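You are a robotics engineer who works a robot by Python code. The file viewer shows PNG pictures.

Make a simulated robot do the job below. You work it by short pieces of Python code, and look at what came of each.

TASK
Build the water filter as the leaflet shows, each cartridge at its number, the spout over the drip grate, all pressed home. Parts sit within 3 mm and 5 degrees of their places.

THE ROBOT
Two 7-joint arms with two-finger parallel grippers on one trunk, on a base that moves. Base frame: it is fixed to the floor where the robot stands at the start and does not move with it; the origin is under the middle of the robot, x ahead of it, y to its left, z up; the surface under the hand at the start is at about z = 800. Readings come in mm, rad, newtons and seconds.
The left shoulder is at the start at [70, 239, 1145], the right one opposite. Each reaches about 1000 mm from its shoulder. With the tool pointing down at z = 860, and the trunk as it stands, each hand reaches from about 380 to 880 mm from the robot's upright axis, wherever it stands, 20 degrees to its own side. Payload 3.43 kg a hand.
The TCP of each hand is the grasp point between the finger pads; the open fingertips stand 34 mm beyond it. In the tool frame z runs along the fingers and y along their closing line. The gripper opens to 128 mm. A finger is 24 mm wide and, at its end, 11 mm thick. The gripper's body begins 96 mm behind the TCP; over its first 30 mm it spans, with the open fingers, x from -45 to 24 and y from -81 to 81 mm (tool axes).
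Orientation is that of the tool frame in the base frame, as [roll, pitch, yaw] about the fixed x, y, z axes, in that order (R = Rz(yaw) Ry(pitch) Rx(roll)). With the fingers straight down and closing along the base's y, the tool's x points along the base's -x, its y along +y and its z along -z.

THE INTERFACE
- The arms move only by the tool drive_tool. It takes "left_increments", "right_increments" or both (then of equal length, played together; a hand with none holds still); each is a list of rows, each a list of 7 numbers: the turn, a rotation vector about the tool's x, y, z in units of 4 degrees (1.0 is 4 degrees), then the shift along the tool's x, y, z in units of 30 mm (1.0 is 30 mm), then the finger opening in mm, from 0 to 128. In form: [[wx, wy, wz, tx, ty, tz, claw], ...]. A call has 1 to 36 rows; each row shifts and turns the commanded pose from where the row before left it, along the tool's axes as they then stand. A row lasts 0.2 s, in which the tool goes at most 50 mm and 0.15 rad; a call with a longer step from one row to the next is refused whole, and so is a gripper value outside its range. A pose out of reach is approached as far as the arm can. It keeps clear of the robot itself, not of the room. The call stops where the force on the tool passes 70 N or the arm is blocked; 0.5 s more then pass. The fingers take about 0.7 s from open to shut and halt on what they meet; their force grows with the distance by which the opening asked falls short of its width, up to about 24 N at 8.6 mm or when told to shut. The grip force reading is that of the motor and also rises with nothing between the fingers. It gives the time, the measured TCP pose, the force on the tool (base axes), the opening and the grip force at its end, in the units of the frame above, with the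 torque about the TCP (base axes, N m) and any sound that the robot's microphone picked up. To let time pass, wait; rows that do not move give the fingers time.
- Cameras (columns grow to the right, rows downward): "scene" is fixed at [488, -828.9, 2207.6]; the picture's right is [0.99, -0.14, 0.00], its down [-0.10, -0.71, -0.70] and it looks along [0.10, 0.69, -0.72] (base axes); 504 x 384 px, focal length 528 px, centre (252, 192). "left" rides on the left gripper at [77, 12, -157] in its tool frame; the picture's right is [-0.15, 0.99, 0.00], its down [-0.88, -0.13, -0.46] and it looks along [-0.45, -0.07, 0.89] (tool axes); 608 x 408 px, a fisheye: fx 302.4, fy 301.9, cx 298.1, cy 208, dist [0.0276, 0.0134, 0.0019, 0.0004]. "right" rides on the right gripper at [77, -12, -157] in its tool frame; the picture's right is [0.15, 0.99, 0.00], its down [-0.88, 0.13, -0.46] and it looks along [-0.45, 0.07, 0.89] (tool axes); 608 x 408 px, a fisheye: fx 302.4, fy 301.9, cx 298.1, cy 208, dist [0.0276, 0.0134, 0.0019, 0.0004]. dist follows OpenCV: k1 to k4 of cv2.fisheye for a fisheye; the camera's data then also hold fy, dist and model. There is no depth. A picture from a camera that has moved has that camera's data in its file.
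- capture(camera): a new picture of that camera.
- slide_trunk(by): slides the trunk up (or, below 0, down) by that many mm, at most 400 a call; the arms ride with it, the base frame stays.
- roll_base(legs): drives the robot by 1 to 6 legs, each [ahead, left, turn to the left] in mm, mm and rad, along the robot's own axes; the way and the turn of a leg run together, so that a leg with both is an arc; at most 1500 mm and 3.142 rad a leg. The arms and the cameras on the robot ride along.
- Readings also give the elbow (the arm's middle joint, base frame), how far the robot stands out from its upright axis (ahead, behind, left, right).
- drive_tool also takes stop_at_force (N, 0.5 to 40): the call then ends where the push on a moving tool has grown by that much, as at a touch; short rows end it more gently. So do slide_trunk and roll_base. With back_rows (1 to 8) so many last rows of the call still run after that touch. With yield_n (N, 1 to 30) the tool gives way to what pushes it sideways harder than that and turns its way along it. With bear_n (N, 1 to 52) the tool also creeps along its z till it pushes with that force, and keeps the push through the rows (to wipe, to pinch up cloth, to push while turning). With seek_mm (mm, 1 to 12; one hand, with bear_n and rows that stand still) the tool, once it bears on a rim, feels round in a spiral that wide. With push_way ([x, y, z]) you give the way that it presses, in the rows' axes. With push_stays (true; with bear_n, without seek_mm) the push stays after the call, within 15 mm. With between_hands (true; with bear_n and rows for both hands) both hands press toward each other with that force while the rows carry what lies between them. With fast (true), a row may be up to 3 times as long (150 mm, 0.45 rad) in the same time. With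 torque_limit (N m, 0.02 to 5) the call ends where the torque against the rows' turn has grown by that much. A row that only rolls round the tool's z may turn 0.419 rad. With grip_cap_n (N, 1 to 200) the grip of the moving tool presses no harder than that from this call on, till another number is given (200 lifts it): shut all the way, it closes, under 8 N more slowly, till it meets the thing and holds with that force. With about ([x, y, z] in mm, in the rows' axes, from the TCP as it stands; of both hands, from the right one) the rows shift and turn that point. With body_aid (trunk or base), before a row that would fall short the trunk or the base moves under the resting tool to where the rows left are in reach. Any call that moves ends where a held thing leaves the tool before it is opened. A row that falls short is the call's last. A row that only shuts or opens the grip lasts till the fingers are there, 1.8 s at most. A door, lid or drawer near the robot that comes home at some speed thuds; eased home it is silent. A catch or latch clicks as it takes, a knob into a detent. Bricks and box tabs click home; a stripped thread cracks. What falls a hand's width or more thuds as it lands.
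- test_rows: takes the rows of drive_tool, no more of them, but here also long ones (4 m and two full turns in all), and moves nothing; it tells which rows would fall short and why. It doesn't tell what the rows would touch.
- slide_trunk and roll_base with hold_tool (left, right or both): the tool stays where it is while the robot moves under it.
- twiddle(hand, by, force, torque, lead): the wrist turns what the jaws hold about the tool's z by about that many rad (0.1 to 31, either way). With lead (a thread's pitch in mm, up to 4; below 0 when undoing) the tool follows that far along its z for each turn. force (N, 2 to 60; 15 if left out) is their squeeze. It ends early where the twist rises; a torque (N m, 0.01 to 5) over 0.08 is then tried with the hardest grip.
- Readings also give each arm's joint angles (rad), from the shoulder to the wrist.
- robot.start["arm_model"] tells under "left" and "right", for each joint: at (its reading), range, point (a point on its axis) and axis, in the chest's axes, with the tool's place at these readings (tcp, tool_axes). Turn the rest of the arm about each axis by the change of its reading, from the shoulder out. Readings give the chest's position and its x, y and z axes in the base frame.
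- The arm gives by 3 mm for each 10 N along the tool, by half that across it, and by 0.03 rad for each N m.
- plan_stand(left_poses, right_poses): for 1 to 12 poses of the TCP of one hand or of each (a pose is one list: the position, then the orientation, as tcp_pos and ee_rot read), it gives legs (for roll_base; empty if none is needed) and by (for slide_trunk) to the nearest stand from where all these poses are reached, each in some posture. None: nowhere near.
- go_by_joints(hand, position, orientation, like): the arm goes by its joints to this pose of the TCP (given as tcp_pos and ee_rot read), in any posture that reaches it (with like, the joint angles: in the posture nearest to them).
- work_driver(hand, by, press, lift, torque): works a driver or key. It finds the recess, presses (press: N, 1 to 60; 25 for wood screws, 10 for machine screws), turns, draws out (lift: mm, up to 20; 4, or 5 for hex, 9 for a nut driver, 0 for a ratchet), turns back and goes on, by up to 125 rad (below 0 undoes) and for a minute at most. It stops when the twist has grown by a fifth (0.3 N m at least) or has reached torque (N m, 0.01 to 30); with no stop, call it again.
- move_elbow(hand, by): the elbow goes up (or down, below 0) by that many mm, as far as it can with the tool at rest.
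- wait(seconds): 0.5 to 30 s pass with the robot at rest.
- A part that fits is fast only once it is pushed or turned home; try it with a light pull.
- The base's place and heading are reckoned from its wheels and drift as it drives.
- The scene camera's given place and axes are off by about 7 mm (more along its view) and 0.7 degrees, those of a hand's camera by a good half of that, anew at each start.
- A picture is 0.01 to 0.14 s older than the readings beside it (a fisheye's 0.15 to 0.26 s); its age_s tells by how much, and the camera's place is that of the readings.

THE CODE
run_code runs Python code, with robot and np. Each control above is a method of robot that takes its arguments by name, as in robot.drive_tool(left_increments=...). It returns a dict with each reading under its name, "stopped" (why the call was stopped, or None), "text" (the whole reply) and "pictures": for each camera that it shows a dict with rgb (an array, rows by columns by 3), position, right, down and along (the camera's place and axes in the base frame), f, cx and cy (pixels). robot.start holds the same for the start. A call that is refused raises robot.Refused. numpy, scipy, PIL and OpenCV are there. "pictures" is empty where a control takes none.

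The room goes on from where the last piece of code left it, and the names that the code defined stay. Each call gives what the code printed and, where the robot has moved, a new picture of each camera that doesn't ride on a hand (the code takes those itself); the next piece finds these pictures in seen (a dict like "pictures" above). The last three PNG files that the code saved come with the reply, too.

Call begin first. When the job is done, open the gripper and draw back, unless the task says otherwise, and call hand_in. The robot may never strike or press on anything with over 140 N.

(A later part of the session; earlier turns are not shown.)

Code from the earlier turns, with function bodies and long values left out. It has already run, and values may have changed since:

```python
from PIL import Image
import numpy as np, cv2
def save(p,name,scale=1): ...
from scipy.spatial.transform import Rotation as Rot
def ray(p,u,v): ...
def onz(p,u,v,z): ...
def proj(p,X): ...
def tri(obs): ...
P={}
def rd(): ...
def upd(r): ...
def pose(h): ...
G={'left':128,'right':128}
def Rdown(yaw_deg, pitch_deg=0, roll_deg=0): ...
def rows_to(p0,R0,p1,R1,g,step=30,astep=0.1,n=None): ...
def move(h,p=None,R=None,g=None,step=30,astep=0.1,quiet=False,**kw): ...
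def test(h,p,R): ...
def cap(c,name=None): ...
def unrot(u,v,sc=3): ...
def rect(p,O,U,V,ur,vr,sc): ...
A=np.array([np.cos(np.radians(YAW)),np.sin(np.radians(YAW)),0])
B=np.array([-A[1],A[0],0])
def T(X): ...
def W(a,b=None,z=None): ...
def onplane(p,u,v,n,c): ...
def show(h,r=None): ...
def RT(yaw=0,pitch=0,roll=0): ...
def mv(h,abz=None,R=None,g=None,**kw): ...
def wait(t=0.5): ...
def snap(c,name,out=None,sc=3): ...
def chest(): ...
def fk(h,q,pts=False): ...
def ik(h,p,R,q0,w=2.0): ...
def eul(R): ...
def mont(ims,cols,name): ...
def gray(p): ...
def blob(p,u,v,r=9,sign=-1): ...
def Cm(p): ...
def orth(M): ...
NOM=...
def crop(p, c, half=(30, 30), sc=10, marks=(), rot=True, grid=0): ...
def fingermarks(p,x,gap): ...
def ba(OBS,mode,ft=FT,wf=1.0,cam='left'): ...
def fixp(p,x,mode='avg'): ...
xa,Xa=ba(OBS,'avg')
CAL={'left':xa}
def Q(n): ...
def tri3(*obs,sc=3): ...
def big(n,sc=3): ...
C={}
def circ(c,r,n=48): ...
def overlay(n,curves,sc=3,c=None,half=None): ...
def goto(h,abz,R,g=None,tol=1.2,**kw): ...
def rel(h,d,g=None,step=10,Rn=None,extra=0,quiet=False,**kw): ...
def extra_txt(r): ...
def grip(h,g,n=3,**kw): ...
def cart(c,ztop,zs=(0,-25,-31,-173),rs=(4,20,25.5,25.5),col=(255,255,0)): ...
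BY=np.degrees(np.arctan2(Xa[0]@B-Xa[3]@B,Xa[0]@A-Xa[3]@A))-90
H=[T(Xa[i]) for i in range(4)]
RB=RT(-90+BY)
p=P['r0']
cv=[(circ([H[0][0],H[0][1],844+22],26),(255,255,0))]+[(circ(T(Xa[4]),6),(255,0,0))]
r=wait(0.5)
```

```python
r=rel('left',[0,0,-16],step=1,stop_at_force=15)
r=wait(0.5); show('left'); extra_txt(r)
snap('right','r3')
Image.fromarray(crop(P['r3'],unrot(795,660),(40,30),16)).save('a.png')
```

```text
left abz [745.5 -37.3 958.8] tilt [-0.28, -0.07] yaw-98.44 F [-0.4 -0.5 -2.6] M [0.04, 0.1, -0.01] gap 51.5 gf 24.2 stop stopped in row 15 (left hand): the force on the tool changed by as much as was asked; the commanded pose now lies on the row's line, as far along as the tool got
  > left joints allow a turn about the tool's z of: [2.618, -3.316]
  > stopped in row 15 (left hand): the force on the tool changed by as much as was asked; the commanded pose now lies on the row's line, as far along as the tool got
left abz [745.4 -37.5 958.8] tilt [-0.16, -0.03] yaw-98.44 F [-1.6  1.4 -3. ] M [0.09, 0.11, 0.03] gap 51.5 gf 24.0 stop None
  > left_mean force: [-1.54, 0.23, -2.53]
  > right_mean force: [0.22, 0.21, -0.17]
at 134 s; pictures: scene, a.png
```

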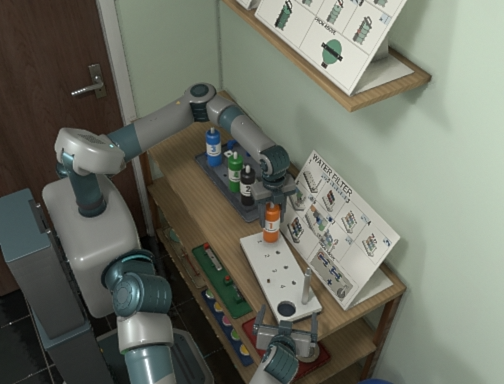

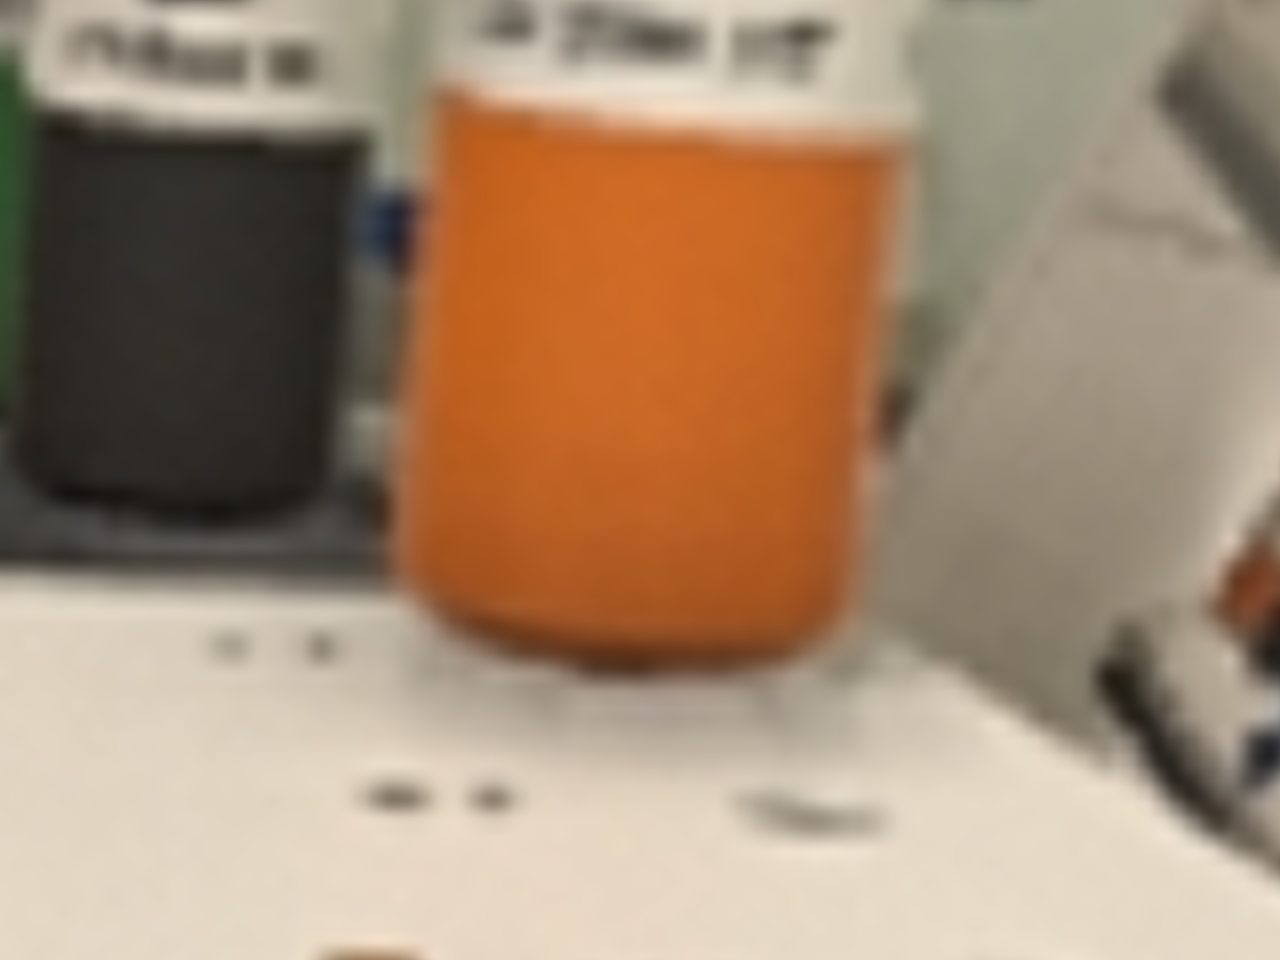

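```python
def bear(h,f,n=8,**kw):
    r=upd(robot.drive_tool(**{h+'_increments':[[0,0,0,0,0,0,G[h]]]*n},bear_n=f,**kw)); show(h,r); extra_txt(r); return r
r=bear('left',26)
r=wait(0.5); show('left'); extra_txt(r)
snap('right','r3'); snap('left','h3')
Image.fromarray(crop(P['r3'],unrot(795,660),(40,30),16)).save('a.png')
mont([crop(P[n],unrot(910,620),(70,100),5) for n in ('h2','h3')],2,'b.png')
```

```text
left abz [745.3 -37.  954.5] tilt [-0.08, -0.28] yaw-98.61 F [-3.4  3.1 22.6] M [0.09, 0.25, -0.01] gap 51.8 gf 24.3 stop None
  > left_mean force: [-2.76, 1.9, 15.5]
  > right_mean force: [-0.09, 0.26, 0.12]
  > left joints allow a turn about the tool's z of: [2.618, -3.316]
  > heard: snap
left abz [745.3 -37.  954.5] tilt [-0.08, -0.28] yaw-98.61 F [-2.8  2.2 21.4] M [0.09, 0.22, -0.03] gap 51.5 gf 23.7 stop None
  > left_mean force: [-4.1, 1.79, 22.26]
  > right_mean force: [-0.12, -0.03, 0.45]
at 137 s; pictures: scene, a.png, b.png
```

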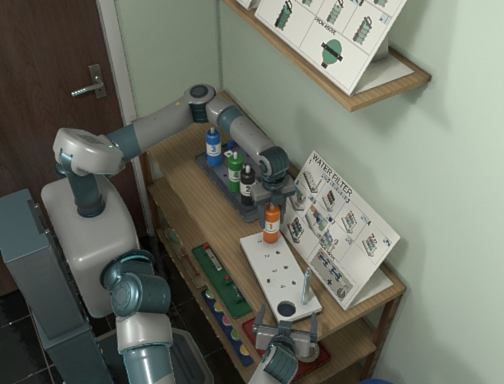

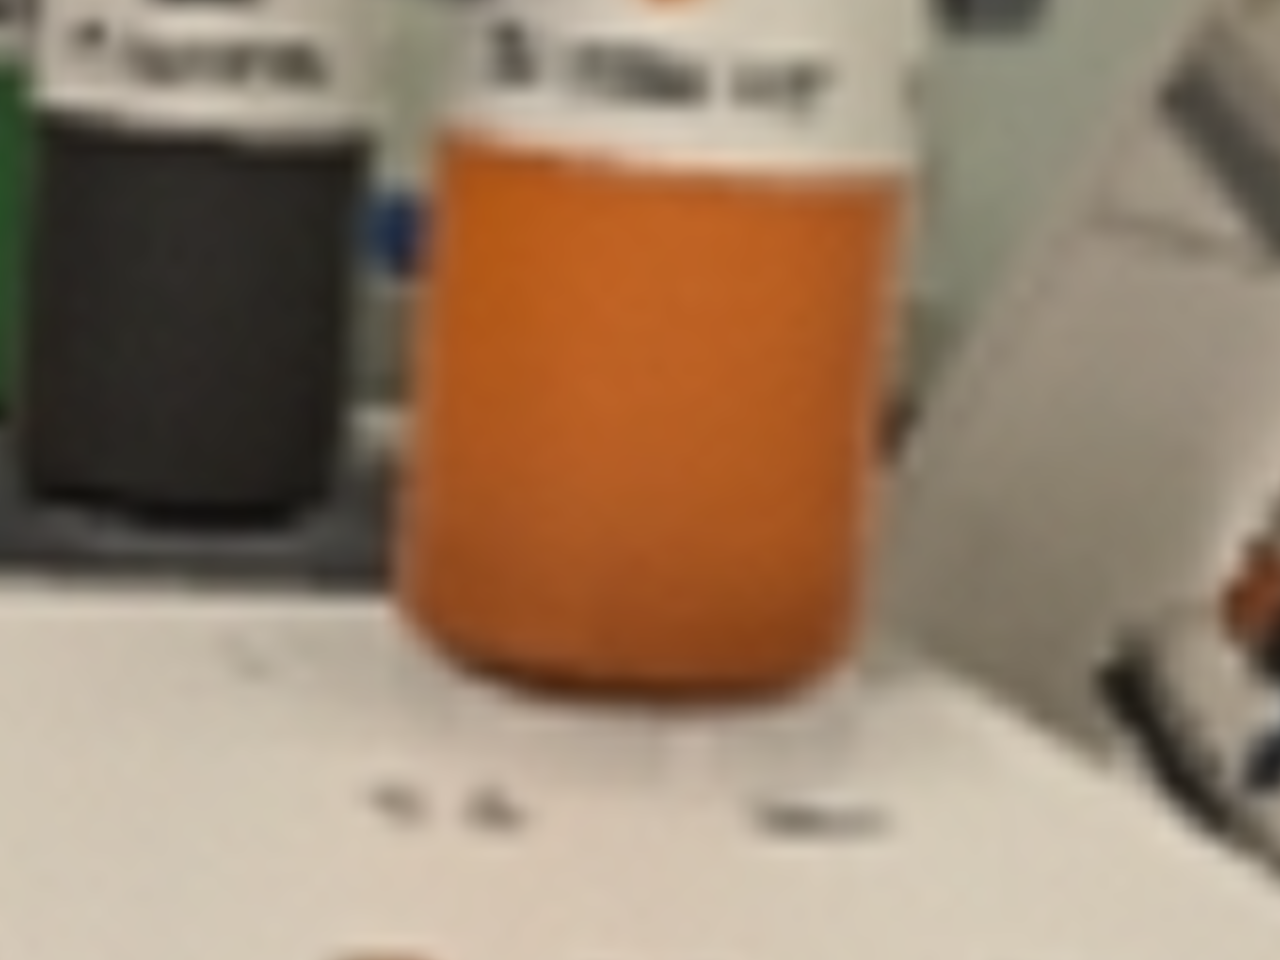

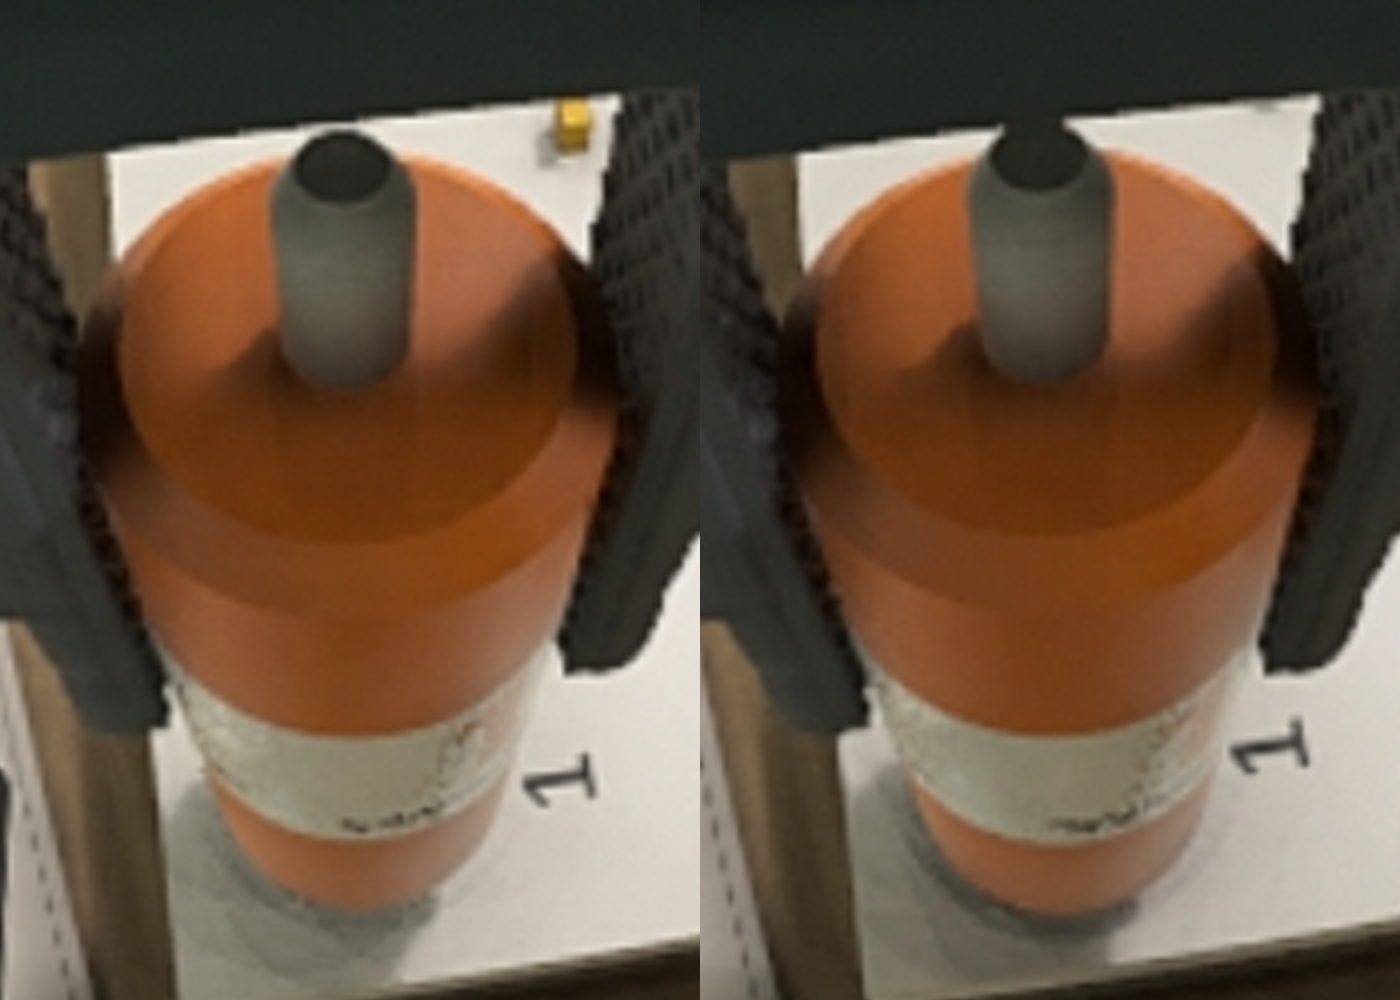

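```python
def meanF(h,t=0.5):
    r=wait(t); return T(np.array(r[h+'_mean force']))
def unload(h,target=0,it=4,lat=True):
    for _ in range(it):
        F=meanF(h); print('   F',F,'z',T(pose(h)[0])[2])
        d=np.array([F[0]*0.12*lat,F[1]*0.12*lat,(F[2]-target)*0.25])
        if abs(F[2]-target)<1.5 and np.hypot(F[0],F[1])*lat<2.5: break
        rel(h,d,step=2,quiet=True)
    return F
unload('left',0)
unload('left',-6,lat=False)
unload('left',0)
```

```text
F [-2.7  2.9 20.9] z 954.5
   F [-3.1  1.5 11.1] z 954.5
   F [-0.5  0.   4.4] z 954.5
   F [-0.9 -0.2  4. ] z 954.5
   F [-1.4 -1.9  2. ] z 954.5
   F [-2.6 -1.1 -1.8] z 954.5
   F [-2.4 -0.6 -3. ] z 954.5
   F [-2.5 -0.9 -5.7] z 954.5
   F [-2.3 -0.6 -5.9] z 954.5
   F [-0.3 -0.1 -3.8] z 954.5
   F [-0.9 -1.  -1. ] z 954.5
at 147 s; pictures: scene
```

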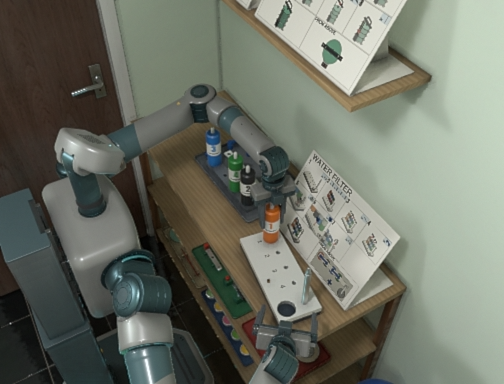

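```python
grip('left',84,n=2)
rel('left',[0,0,120],step=15,stop_at_force=8)
snap('left','p1')
def hover_cart(k):
    c=C[k][0]
    mv('left',[c[0],c[1],1070],RT(-90),g=84,quiet=True)
    goto('left',[c[0],c[1],1042],RT(-90))
    snap('left','g1'); print(T(Q('g1')['tcpb']))
    return overlay('g1',cart(c,996,rs=(4,20.5,26,26),zs=(0,-24,-29,-168)),6,[c[0],c[1],960],(60,70))
a=overlay('p1',cart(H[0],1019,rs=(4,20.5,26,26),zs=(0,-24,-29,-168)),6,[H[0][0],H[0][1],980],(60,70))
b=hover_cart('black')
mont([a,b],2,'a.png')
```

```text
left abz [743.8 -36.4 954.8] tilt [0.1, 0.04] yaw-98.44 F [ 0.2 -0.3 -0.2] M [0.0, 0.0, 0.01] gap 83.5 gf 0.2 stop None
  > left_mean force: [-0.36, -0.07, 0.11]
  > right_mean force: [-0.06, 0.34, -0.01]
  > left joints allow a turn about the tool's z of: [2.618, -3.316]
left abz [ 744.5  -36.5 1074.5] tilt [0.1, 0.04] yaw-98.44 F [0.1 0.8 0.6] M [0.01, -0.03, 0.01] gap 83.5 gf 0.1 stop None
  > left joints allow a turn about the tool's z of: [2.618, -3.84]
left abz [ 770.   162.  1042.5] tilt [-0.09, 0.17] yaw-89.90 F [ 0.  -0.2 -0.3] M [0.02, -0.01, 0.02] gap 83.5 gf 0.1 stop None
[ 770.7  162.  1041.8]
at 157 s; pictures: scene, a.png
```

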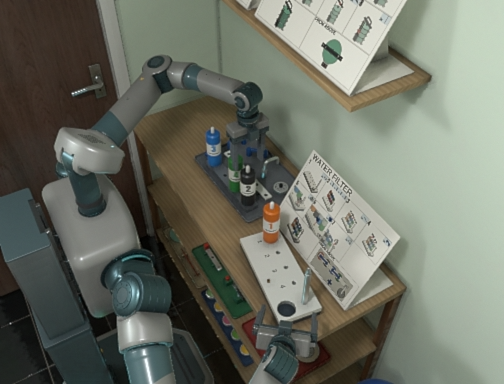

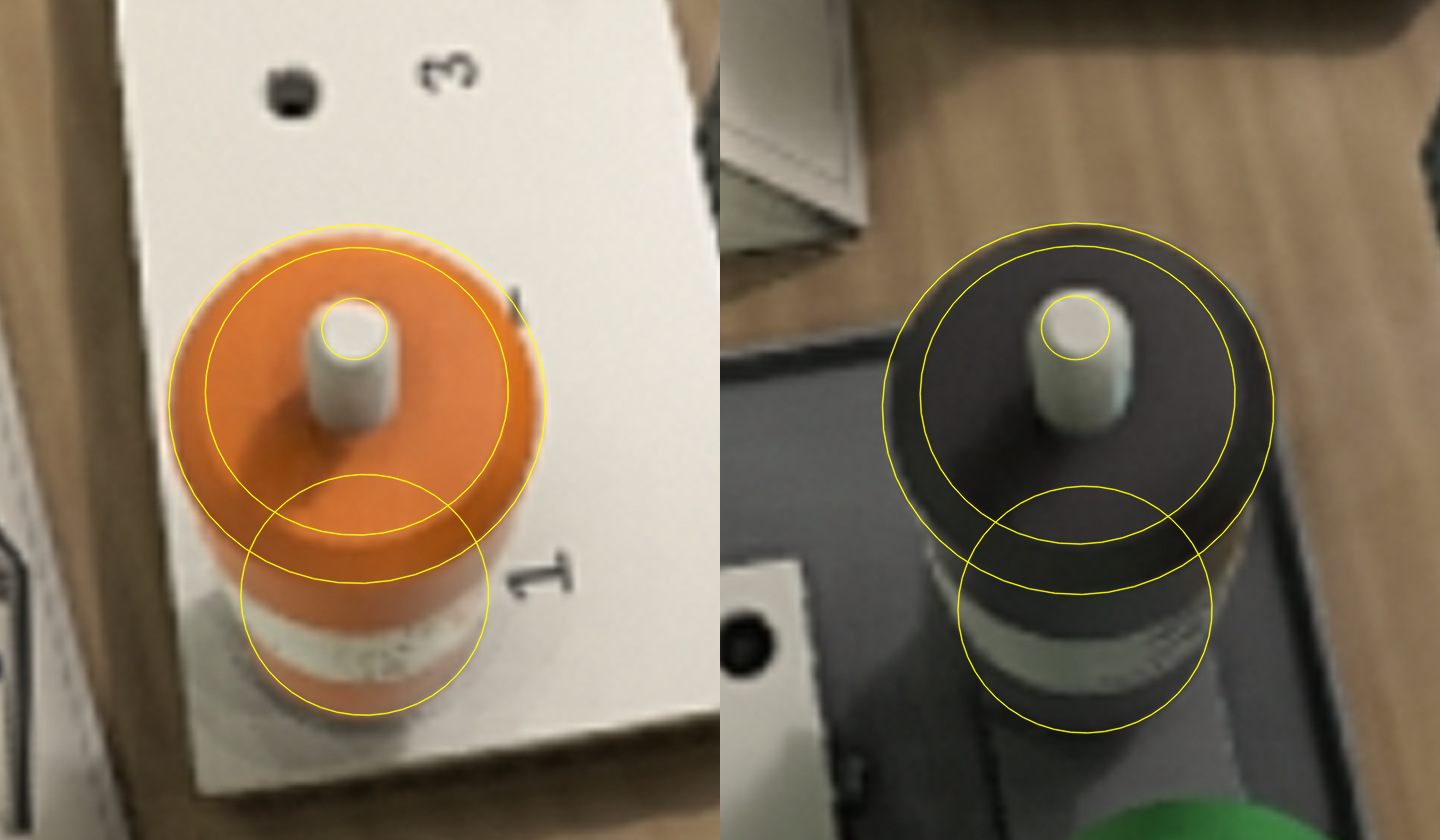

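```python
U=(H[3]-H[0]);U[2]=0;U/=np.linalg.norm(U); V=np.array([-U[1],U[0],0]); print(U.round(3).tolist(),V.round(3).tolist())  # U along the row, V to the back
def pick_cart(k,d=(0,0)):
    c=C[k][0]; t=T(Q('g1')['tcpb'])
    r=rel('left',[c[0]+d[0]-t[0],c[1]+d[1]-t[1],931.8-t[2]],step=12,stop_at_force=6)
    assert not r['stopped']
    grip('left',58,n=2); r=grip('left',0,n=3); assert 48<r['left_finger_gap']<54
    r=rel('left',[0,0,30],step=5,stop_at_force=12); assert not r['stopped']
    rel('left',[0,0,50],step=15,quiet=True)
def carry_cart(k,i):
    c=C[k][0]
    mv('left',[660,c[1],1012],RT(-90),step=20,quiet=True)
    w=H[i]+10*U-85*V
    mv('left',[655,40,1012],RB,step=25,quiet=True)
    mv('left',[w[0],w[1],1012],RB,step=25,quiet=True)
    w=H[i]+10*U
    r=mv('left',[w[0],w[1],1000],RB,step=10,quiet=True,stop_at_force=6); assert not r['stopped']
    goto('left',[H[i][0],H[i][1],981],RB,step=5)
    snap('left','h2'); snap('right','r2'); print(T(Q('h2')['tcpb']),H[i])
    t=T(Q('h2')['tcpb'])
    a=overlay('h2',cart(H[i],t[2]+64.2,rs=(4,20.5,26,26),zs=(0,-24,-29,-168))+[(circ(T(Xa[4+i]),6),(255,0,0))],4,[H[i][0]-5,H[i][1],t[2]+10],(80,100))
    uv=[(792,692),(827,720),(874,755),(935,798)][i]
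    b=crop(P['r2'],np.array(unrot(*uv))+[0,8],(32,40),10)
    mont([a,b],2,'a.png')
pick_cart('black',(-0.3,0)); carry_cart('black',1)
```

```text
[-0.148, -0.989, 0.0] [0.989, -0.148, 0.0]
left abz [774.8 161.1 934.6] tilt [-0.09, 0.17] yaw-89.90 F [-0.1  0.7  0.4] M [-0.0, 0.02, -0.02] gap 83.5 gf 0.0 stop None
  > left joints allow a turn about the tool's z of: [2.618, -3.316]
left abz [774.  161.2 933.8] tilt [0.15, -0.17] yaw-89.79 F [ 0.1 -0.3  0.7] M [0.03, 0.04, -0.01] gap 57.9 gf 0.9 stop None
  > left_mean force: [-0.51, -0.46, -0.23]
  > right_mean force: [0.02, 0.11, -0.16]
  > left joints allow a turn about the tool's z of: [2.618, -3.316]
left abz [773.6 161.  933.7] tilt [0.03, -0.11] yaw-89.79 F [-1.6  0.3  0.3] M [0.01, 0.13, -0.01] gap 51.7 gf 24.2 stop None
  > left_mean force: [-1.08, -0.16, 0.1]
  > right_mean force: [0.34, -0.18, 0.23]
  > left joints allow a turn about the tool's z of: [2.618, -3.316]
left abz [772.6 161.  962.7] tilt [0.15, -0.23] yaw-89.79 F [ 0.1  0.4 -2. ] M [0.01, -0.02, 0.01] gap 51.7 gf 23.8 stop None
  > left joints allow a turn about the tool's z of: [2.618, -3.316]
left abz [735.6 -99.4 980.7] tilt [-0.39, -0.06] yaw-98.27 F [-0.7 -3.4  1.5] M [-0.39, 0.02, 0.01] gap 51.7 gf 24.1 stop None
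[735.6 -98.8 981.6] [735.4 -98.6 842.5]
at 180 s; pictures: scene, a.png
```

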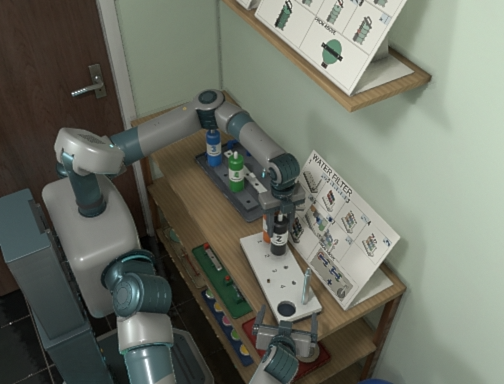

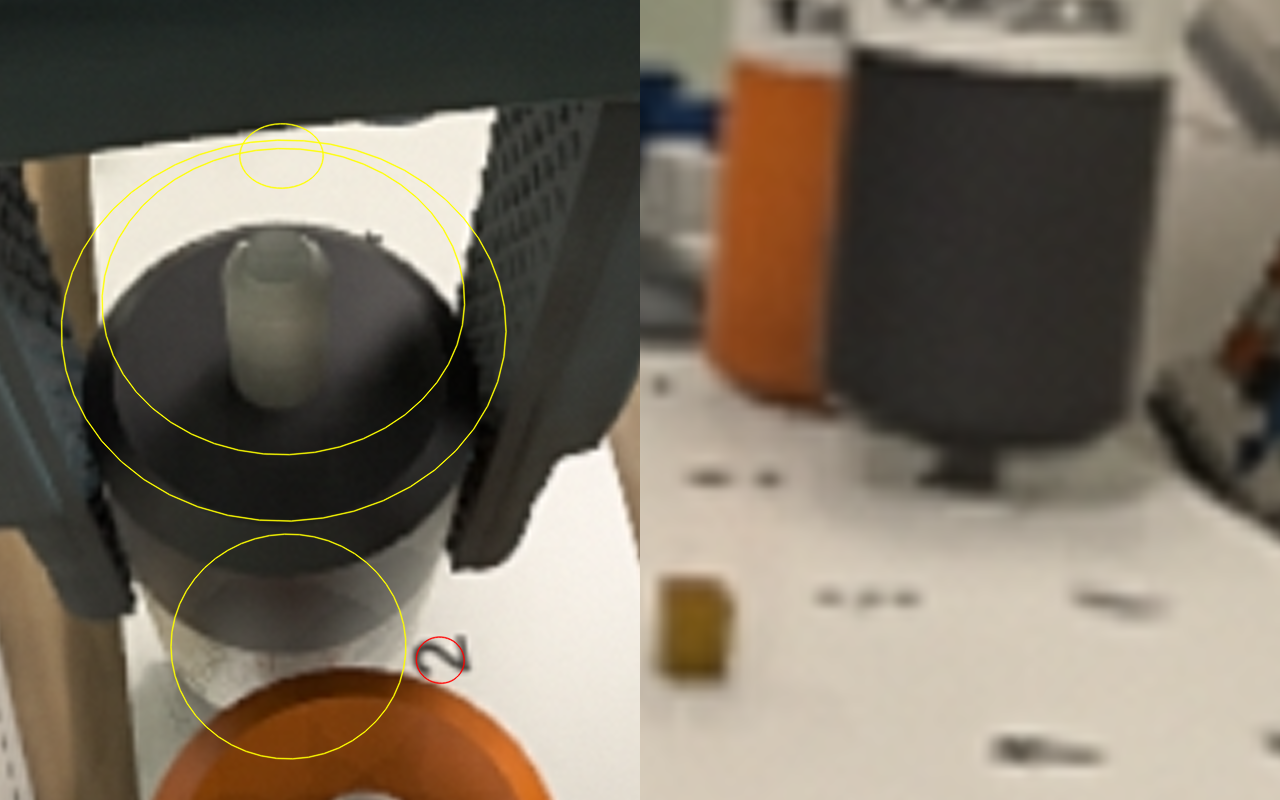

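```python
ims=[]
for dz in (-13,-16):
    ims.append(overlay('h2',cart(H[1],981.6+64.2+dz,rs=(4,20.5,26,26),zs=(0,-24,-29,-168)),5,[H[1][0]-5,H[1][1],990],(70,100)))
mont(ims,2,'a.png')
Image.fromarray(big('r2')).save('b.png')
print(meanF('left'))
```

```text
[-0.6 -2.5  2.2]
at 180 s; pictures: scene, a.png, b.png
```

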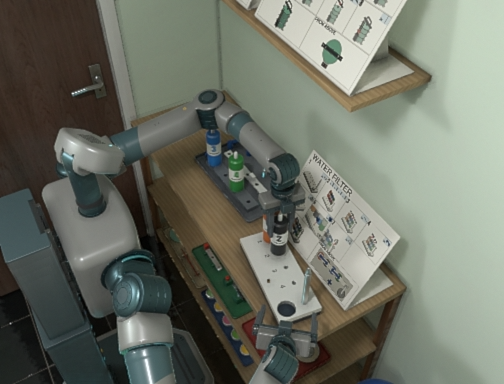

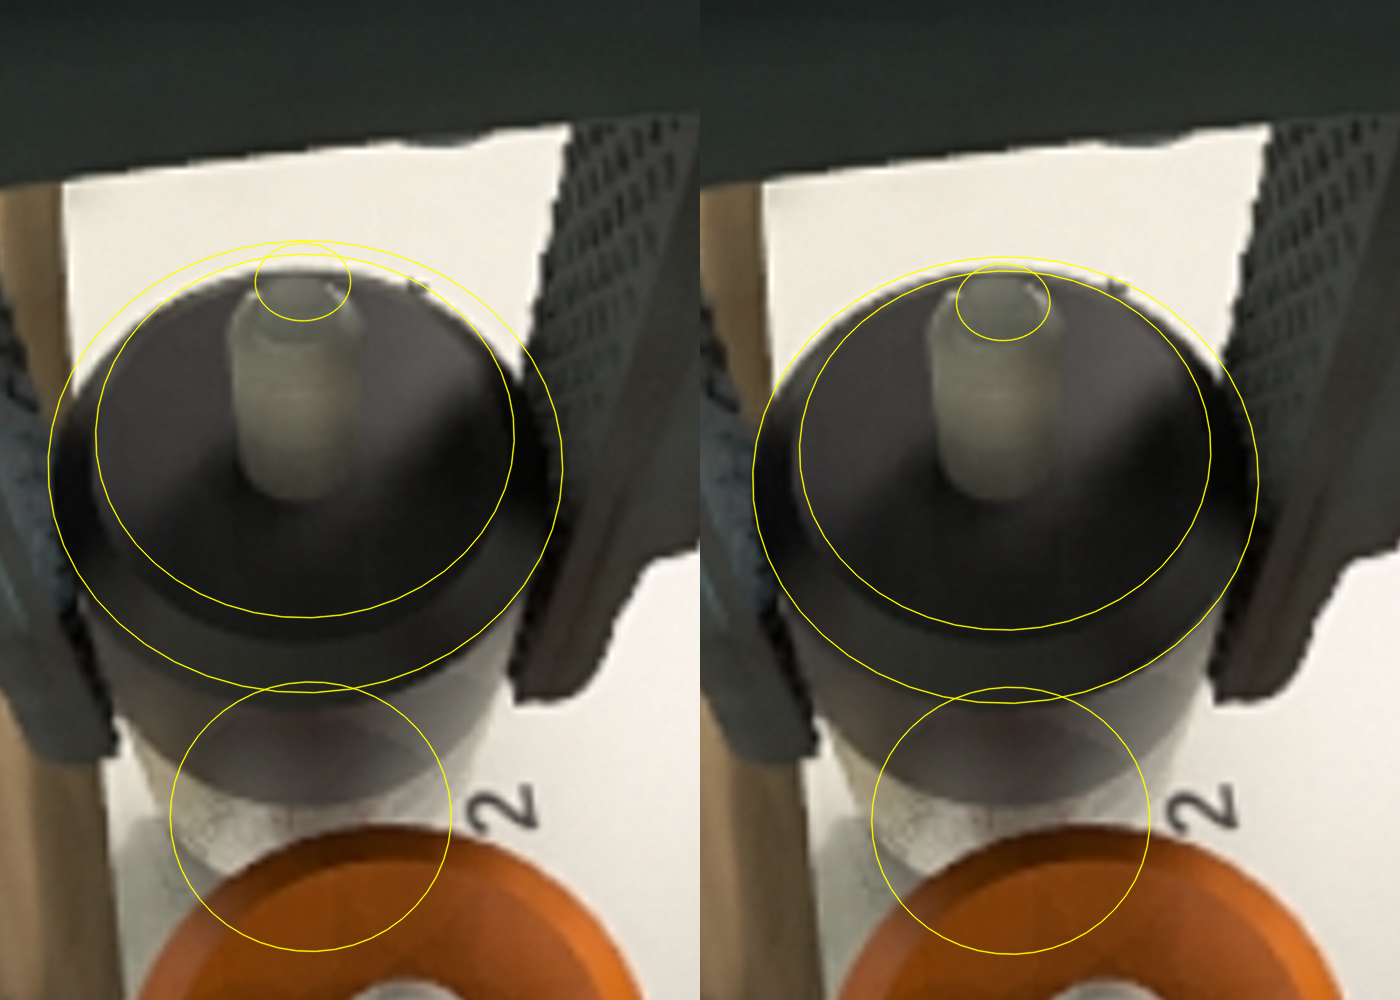

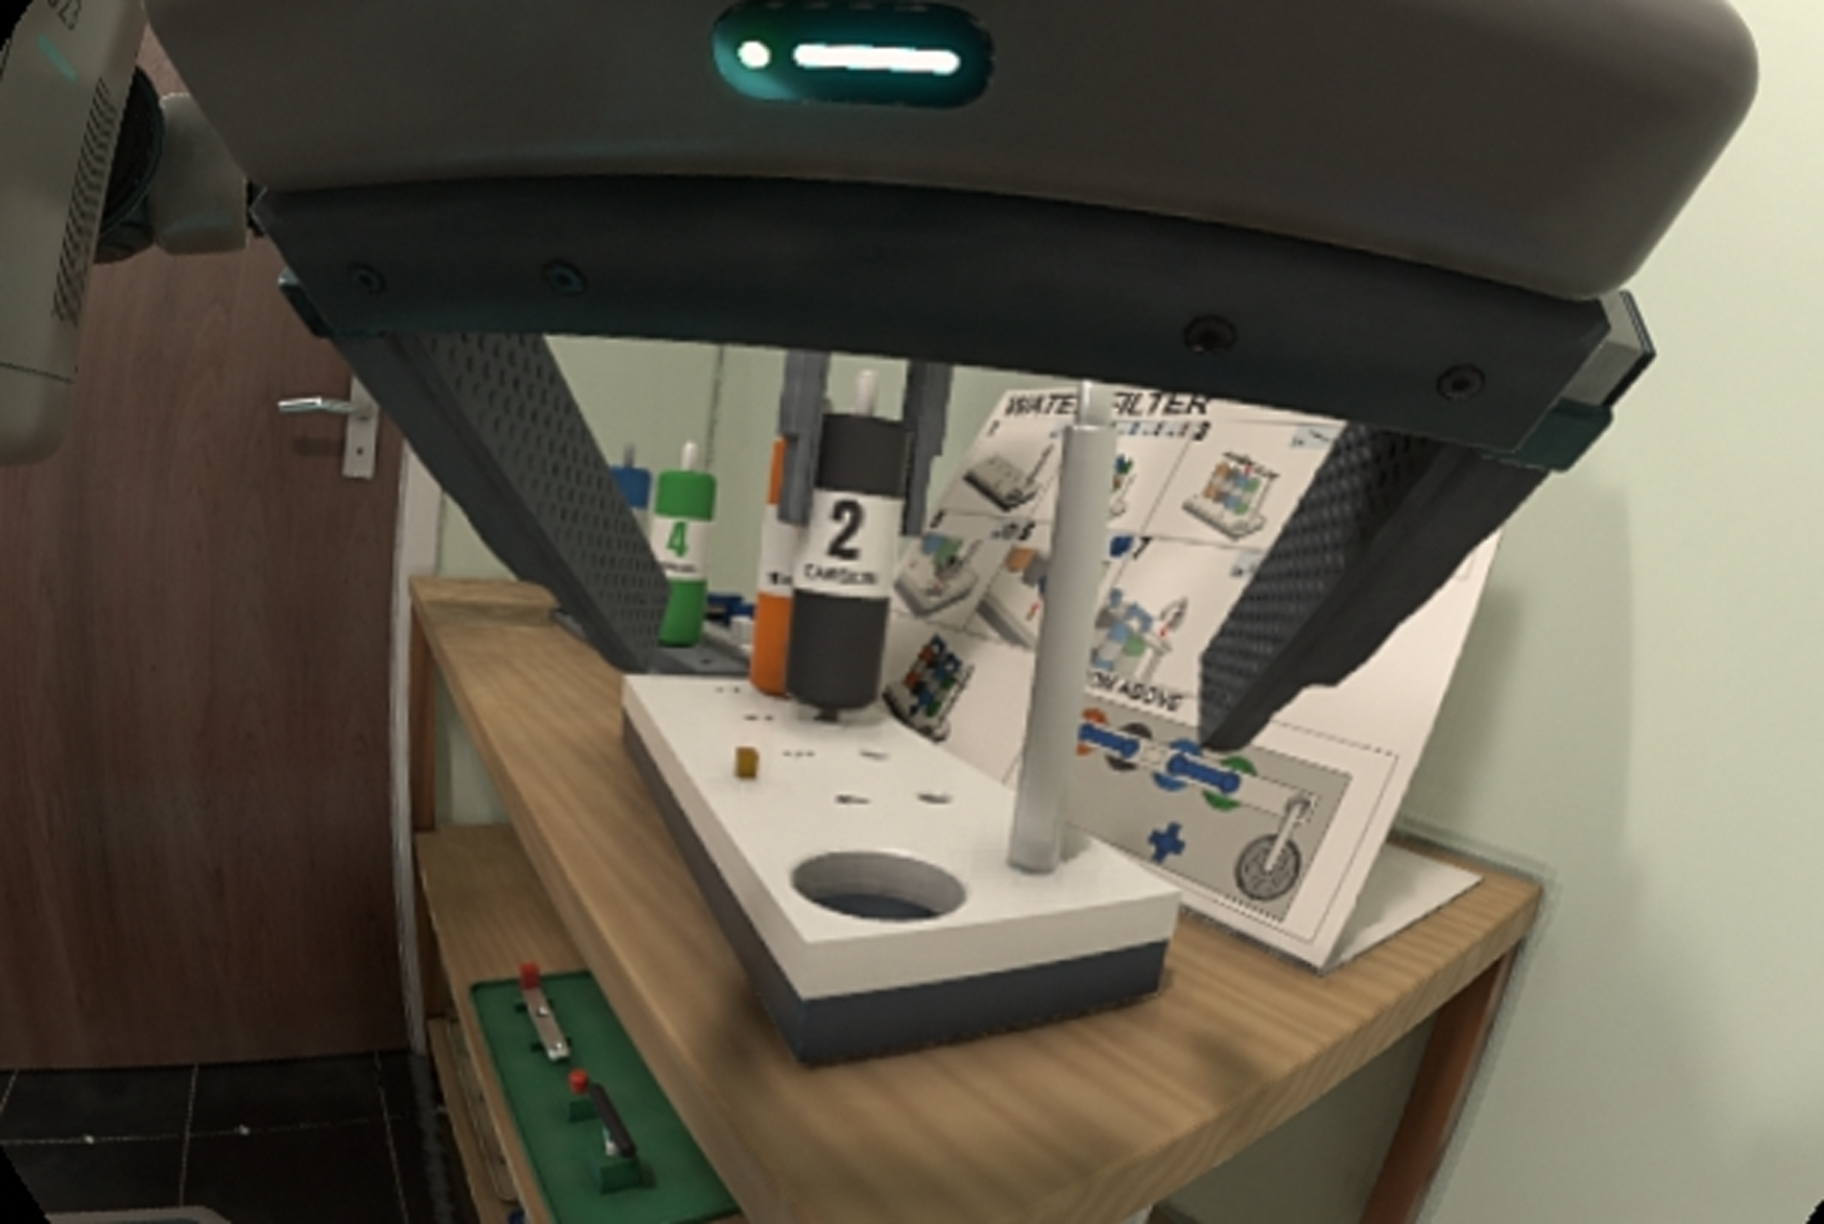

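```python
rel('left',[-0.4,-0.7,-0.5],step=1)
r=rel('left',[0,0,-16],step=1,stop_at_force=15)
r=bear('left',26)
snap('left','h3'); snap('right','r3')
t=T(Q('h3')['tcpb']); print(t)
a=overlay('h3',cart(H[1],1018.7,rs=(4,20.5,26,26),zs=(0,-24,-29,-168)),4,[H[1][0]-5,H[1][1],t[2]+10],(80,100))
mont([a,crop(P['r3'],np.array(unrot(827,720))+[0,8],(32,40),10)],2,'a.png')
```

```text
left abz [735.6 -97.5 979.6] tilt [-0.32, 0.05] yaw-98.27 F [-0.4 -2.3  3.2] M [-0.32, 0.02, -0.01] gap 51.7 gf 23.7 stop None
  > left joints allow a turn about the tool's z of: [2.793, -3.84]
left abz [735.5 -98.3 970.2] tilt [-0.03, 0.41] yaw-98.21 F [ 3.1 -2.3 13.4] M [-0.18, -0.12, 0.01] gap 51.7 gf 24.0 stop None
  > left joints allow a turn about the tool's z of: [2.793, -3.665]
  > heard: snap
left abz [735.4 -99.2 968.9] tilt [-0.03, 0.41] yaw-98.32 F [ 3.3 -2.3 22.6] M [-0.01, -0.1, -0.05] gap 51.7 gf 24.0 stop None
  > left_mean force: [3.4, -0.78, 21.79]
  > right_mean force: [-0.06, -0.27, 0.28]
  > left joints allow a turn about the tool's z of: [2.793, -3.665]
[734.9 -98.6 969.7]
at 187 s; pictures: scene, a.png
```

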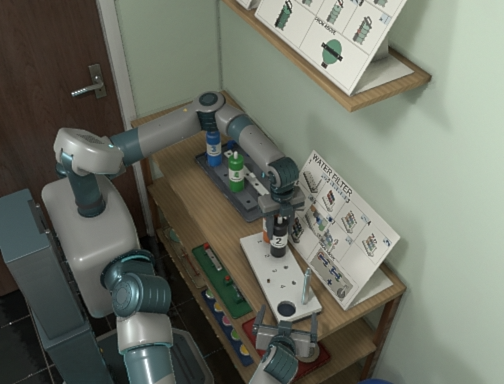

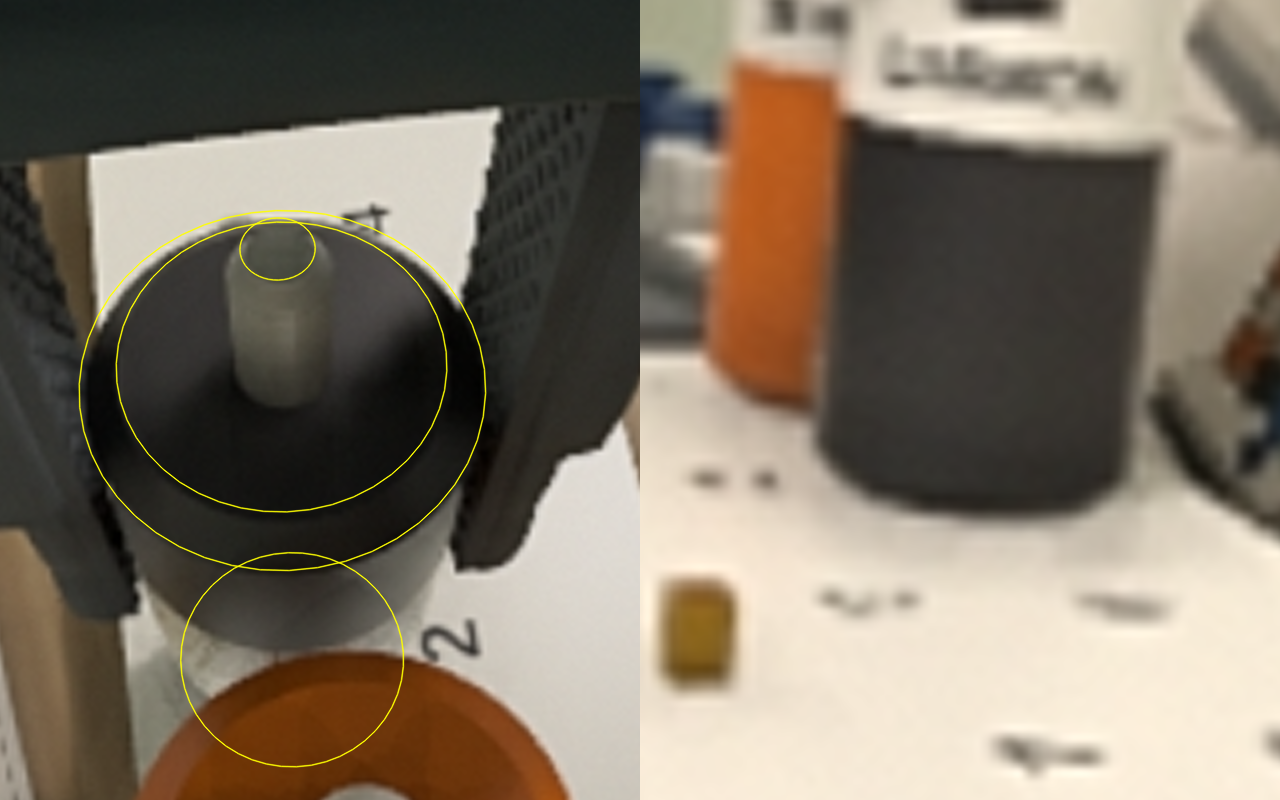

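```python
def goto(h,abz,R,g=None,tol=2.0,**kw):
    r=mv(h,abz,R,g,quiet=True,**kw)
    if not r['stopped']:
        wait(0.5); p,Rm=pose(h)
        if np.linalg.norm(T(p)-abz)>tol or np.linalg.norm(Rot.from_matrix(Rm@R.T).as_rotvec())>0.008:
            r=mv(h,abz,R,g,quiet=True,**kw)
    show(h,r); return r
def pulltest(h,F0=22,pull=-6):
    rel(h,[0,0,F0*0.3],step=2,quiet=True)
    unload(h,pull,it=5); unload(h,-0.5,it=3)
pulltest('left')
grip('left',84,n=2)
rel('left',[0,0,105],step=15,stop_at_force=8)
CM=dict(rs=(4,20.5,26,26),zs=(0,-24,-29,-168))
def down_cart(k):
    c=C[k][0]
    mv('left',[c[0],c[1],1075],RT(-90),g=84,quiet=True)
    goto('left',[c[0],c[1],1040],RT(-90))
    r=mv('left',[c[0],c[1],931.8],RT(-90),step=12,stop_at_force=6)
    snap('left','g2'); t=T(Q('g2')['tcpb']); print(t,c)
    Image.fromarray(overlay('g2',cart(c,996,**CM),5,[c[0],c[1],940],(110,100))).save('a.png')
down_cart('blue')
```

```text
F [ 2.4 -2.2  7.4] z 969.0
   F [ 2.1 -2.4  0.9] z 969.0
   F [ 2.2 -2.5 -1.1] z 969.0
   F [-0.1 -0.8 -7.5] z 969.0
   F [ 0.8  0.4 -6.6] z 969.0
   F [ 0.6  0.3 -6.4] z 969.0
   F [-0.9 -0.2 -3.6] z 969.0
   F [ 0.2 -1.  -0.5] z 969.0
left abz [735.3 -98.1 969.9] tilt [-0.11, 0.31] yaw-98.38 F [ 0.4  0.4 -0.2] M [0.01, 0.01, 0.01] gap 83.5 gf 0.1 stop None
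  > left_mean force: [0.41, -0.16, 0.1]
  > right_mean force: [-0.08, -0.21, 0.23]
  > left joints allow a turn about the tool's z of: [2.793, -3.665]
left abz [ 734.4  -99.1 1073.3] tilt [-0.11, 0.31] yaw-98.38 F [-0.6  0.7 -0.1] M [0.0, 0.01, 0.01] gap 83.5 gf 0.3 stop None
  > left joints allow a turn about the tool's z of: [2.793, -3.84]
left abz [ 762.   400.5 1039.5] tilt [0.03, 0.06] yaw-90.02 F [0.3 0.3 1. ] M [0.01, -0.02, -0.02] gap 83.5 gf 0.1 stop None
left abz [759.8 400.  931.2] tilt [0.03, 0.06] yaw-90.02 F [-0.7 -0.9  0.5] M [0.02, 0.02, 0.03] gap 83.5 gf 0.0 stop None
[760.  399.8 931.4] [760.8 400.8 993.2]
at 211 s; pictures: scene, a.png
```

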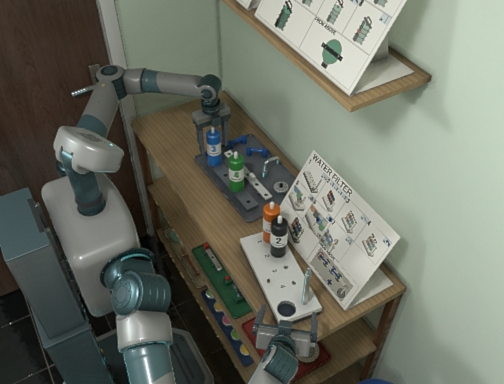

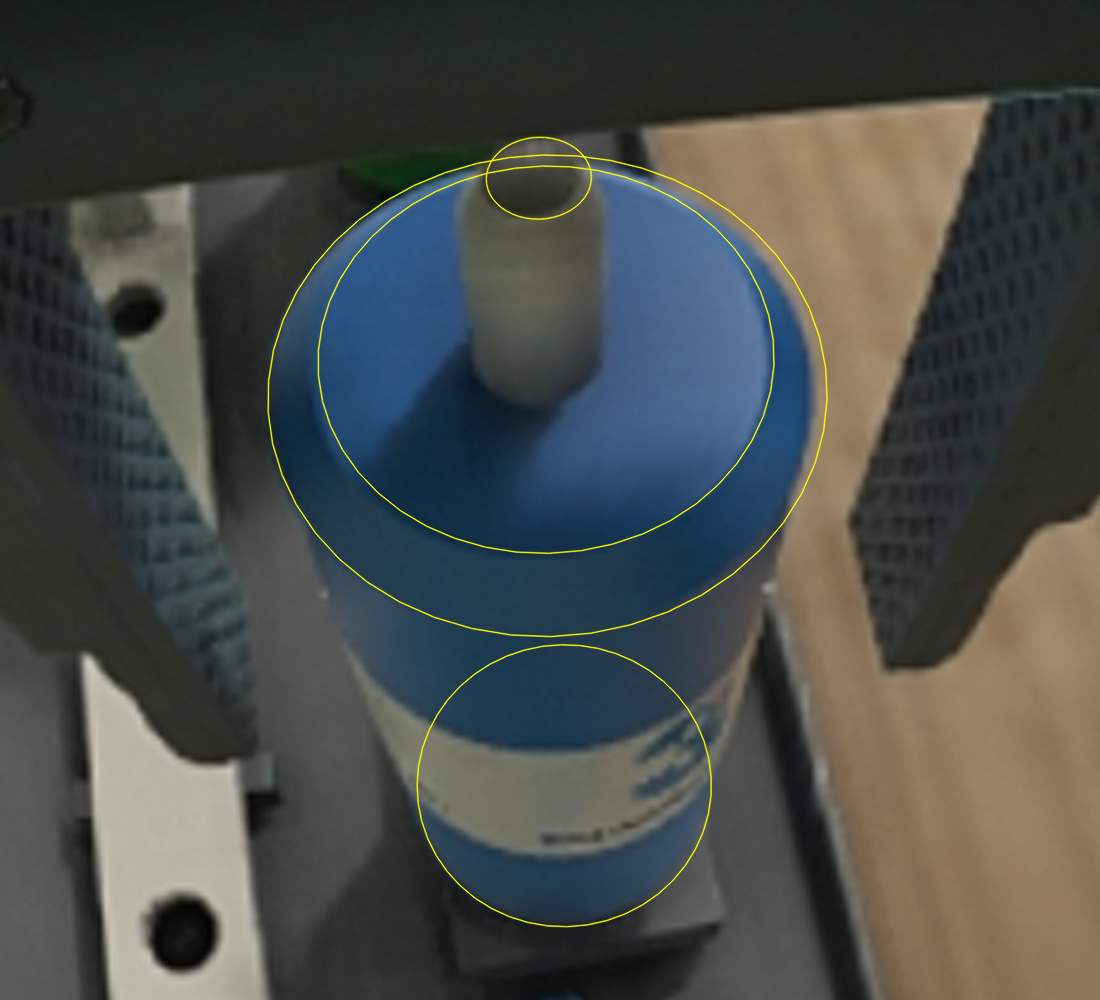

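```python
def inhand(n,dz=64.2,sc=4):
    q=Q(n); cv=[]
    for z,r in zip(CM['zs'],CM['rs']):
        t=np.linspace(0,2*np.pi,49); pts=np.c_[r*np.cos(t),r*np.sin(t),0*t-dz-z]
        cv.append((q['tcpb']+pts@q['Rb'].T,(255,255,0)))
    return crop(q,unrot(910,620),(70,100),sc,[(proj(q,X),c) for X,c in cv])
rel('left',[1.3,0.8,0],step=2)
grip('left',58,n=2); r=grip('left',0,n=4); snap('left','k0')
rel('left',[0,0,10],step=2,stop_at_force=8); snap('left','k1')
rel('left',[0,0,20],step=4,stop_at_force=8); snap('left','k2')
rel('left',[0,0,50],step=10); snap('left','k3')
mont([inhand('k%d'%i,sc=3) for i in range(4)],4,'a.png')
```

```text
left abz [761.5 401.  931.7] tilt [-0.03, 0.06] yaw-90.02 F [-0.1 -1.3 -1.1] M [0.01, 0.02, -0.02] gap 83.5 gf 0.1 stop None
  > left joints allow a turn about the tool's z of: [2.094, -3.84]
left abz [761.6 401.4 931.9] tilt [-0.03, 0.06] yaw-90.02 F [-0.5  0.4 -0.8] M [-0.02, -0.0, 0.0] gap 57.4 gf 0.0 stop None
  > left_mean force: [-0.1, -0.01, 0.21]
  > right_mean force: [0.22, 0.17, -0.15]
  > left joints allow a turn about the tool's z of: [2.094, -3.84]
left abz [761.6 401.3 931.9] tilt [0.03, 0.06] yaw-90.02 F [ 0.2 -0.4  2.8] M [-0.05, -0.04, -0.03] gap 51.2 gf 24.0 stop None
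  > left_mean force: [0.01, 0.05, 1.53]
  > right_mean force: [0.4, 0.23, 0.04]
  > left joints allow a turn about the tool's z of: [2.094, -3.84]
left abz [760.3 403.3 941.3] tilt [0.09, 0.29] yaw-89.84 F [ 0.8 -1.  -2. ] M [0.0, 0.01, 0.01] gap 51.2 gf 24.2 stop None
  > left joints allow a turn about the tool's z of: [2.094, -3.84]
left abz [762.  399.5 961.6] tilt [-0.03, 0.17] yaw-89.90 F [ 0.   0.1 -2.6] M [-0.01, 0.0, 0.01] gap 51.2 gf 24.1 stop None
  > left joints allow a turn about the tool's z of: [2.094, -3.84]
left abz [ 759.9  401.7 1010.1] tilt [-0.09, 0.23] yaw-90.02 F [-0.1 -0.3 -2.4] M [-0.06, -0.03, 0.01] gap 51.2 gf 24.0 stop None
  > left joints allow a turn about the tool's z of: [2.094, -3.84]
at 221 s; pictures: scene, a.png
```

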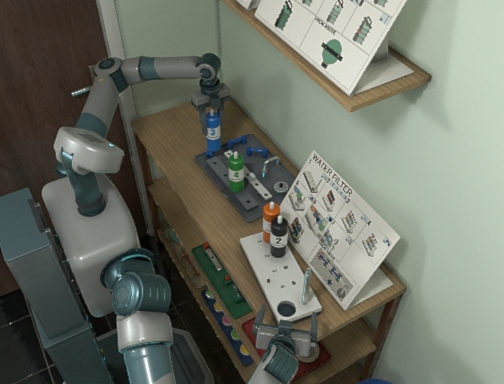

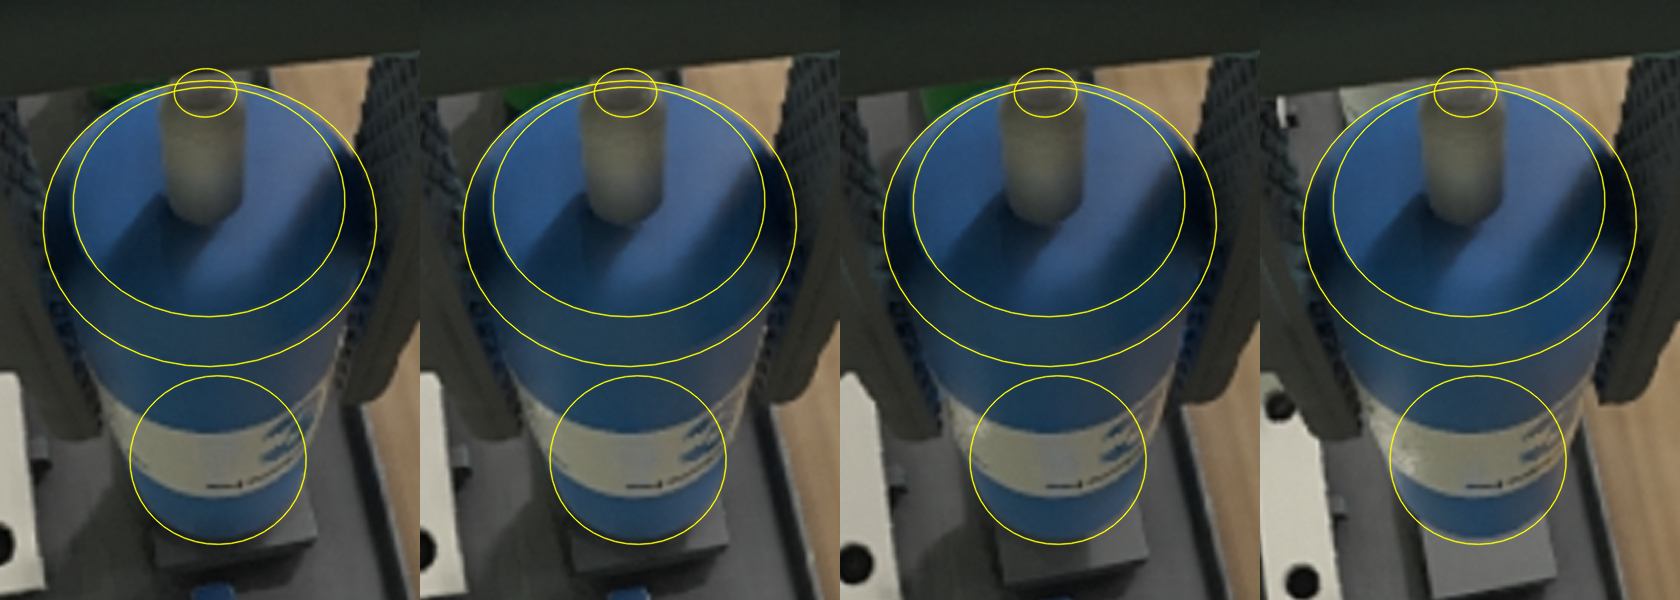

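```python
def carry_cart(k,i):
    c=C[k][0]
    mv('left',[660,c[1],1015],RT(-90),step=20,quiet=True)
    w=H[i]+10*U-80*V
    mv('left',[655,40,1015],RB,step=25,quiet=True)
    mv('left',[w[0],w[1],1015],RB,step=25,quiet=True)
    w=H[i]+10*U
    r=mv('left',[w[0],w[1],1005],RB,step=10,quiet=True,stop_at_force=6); assert not r['stopped']
    mv('left',[H[i][0],H[i][1],1000],RB,step=5,stop_at_force=6)
    look_cart(i)
def look_cart(i,ztop=None):
    snap('left','h2'); snap('right','r2'); t=T(Q('h2')['tcpb']); print(t,H[i])
    a=overlay('h2',cart(H[i],ztop or t[2]+64.2,**CM)+[(circ(T(Xa[4+i]),6),(255,0,0))],4,[H[i][0]-5,H[i][1],t[2]+10],(80,100))
    uv=[(792,692),(827,720),(874,755),(935,798)][i]
    b=crop(P['r2'],np.array(unrot(*uv))+[0,15],(32,40),10)
    mont([a,b],2,'a.png')
carry_cart('blue',2)
```

```text
left abz [ 726.9 -159.8  998.6] tilt [-0.22, -0.08] yaw-98.67 F [ 0.6 -0.8 -3.6] M [-0.02, 0.02, -0.02] gap 51.2 gf 24.1 stop None
[ 725.7 -160.3  999.3] [ 726.  -159.6  843.3]
at 236 s; pictures: scene, a.png
```

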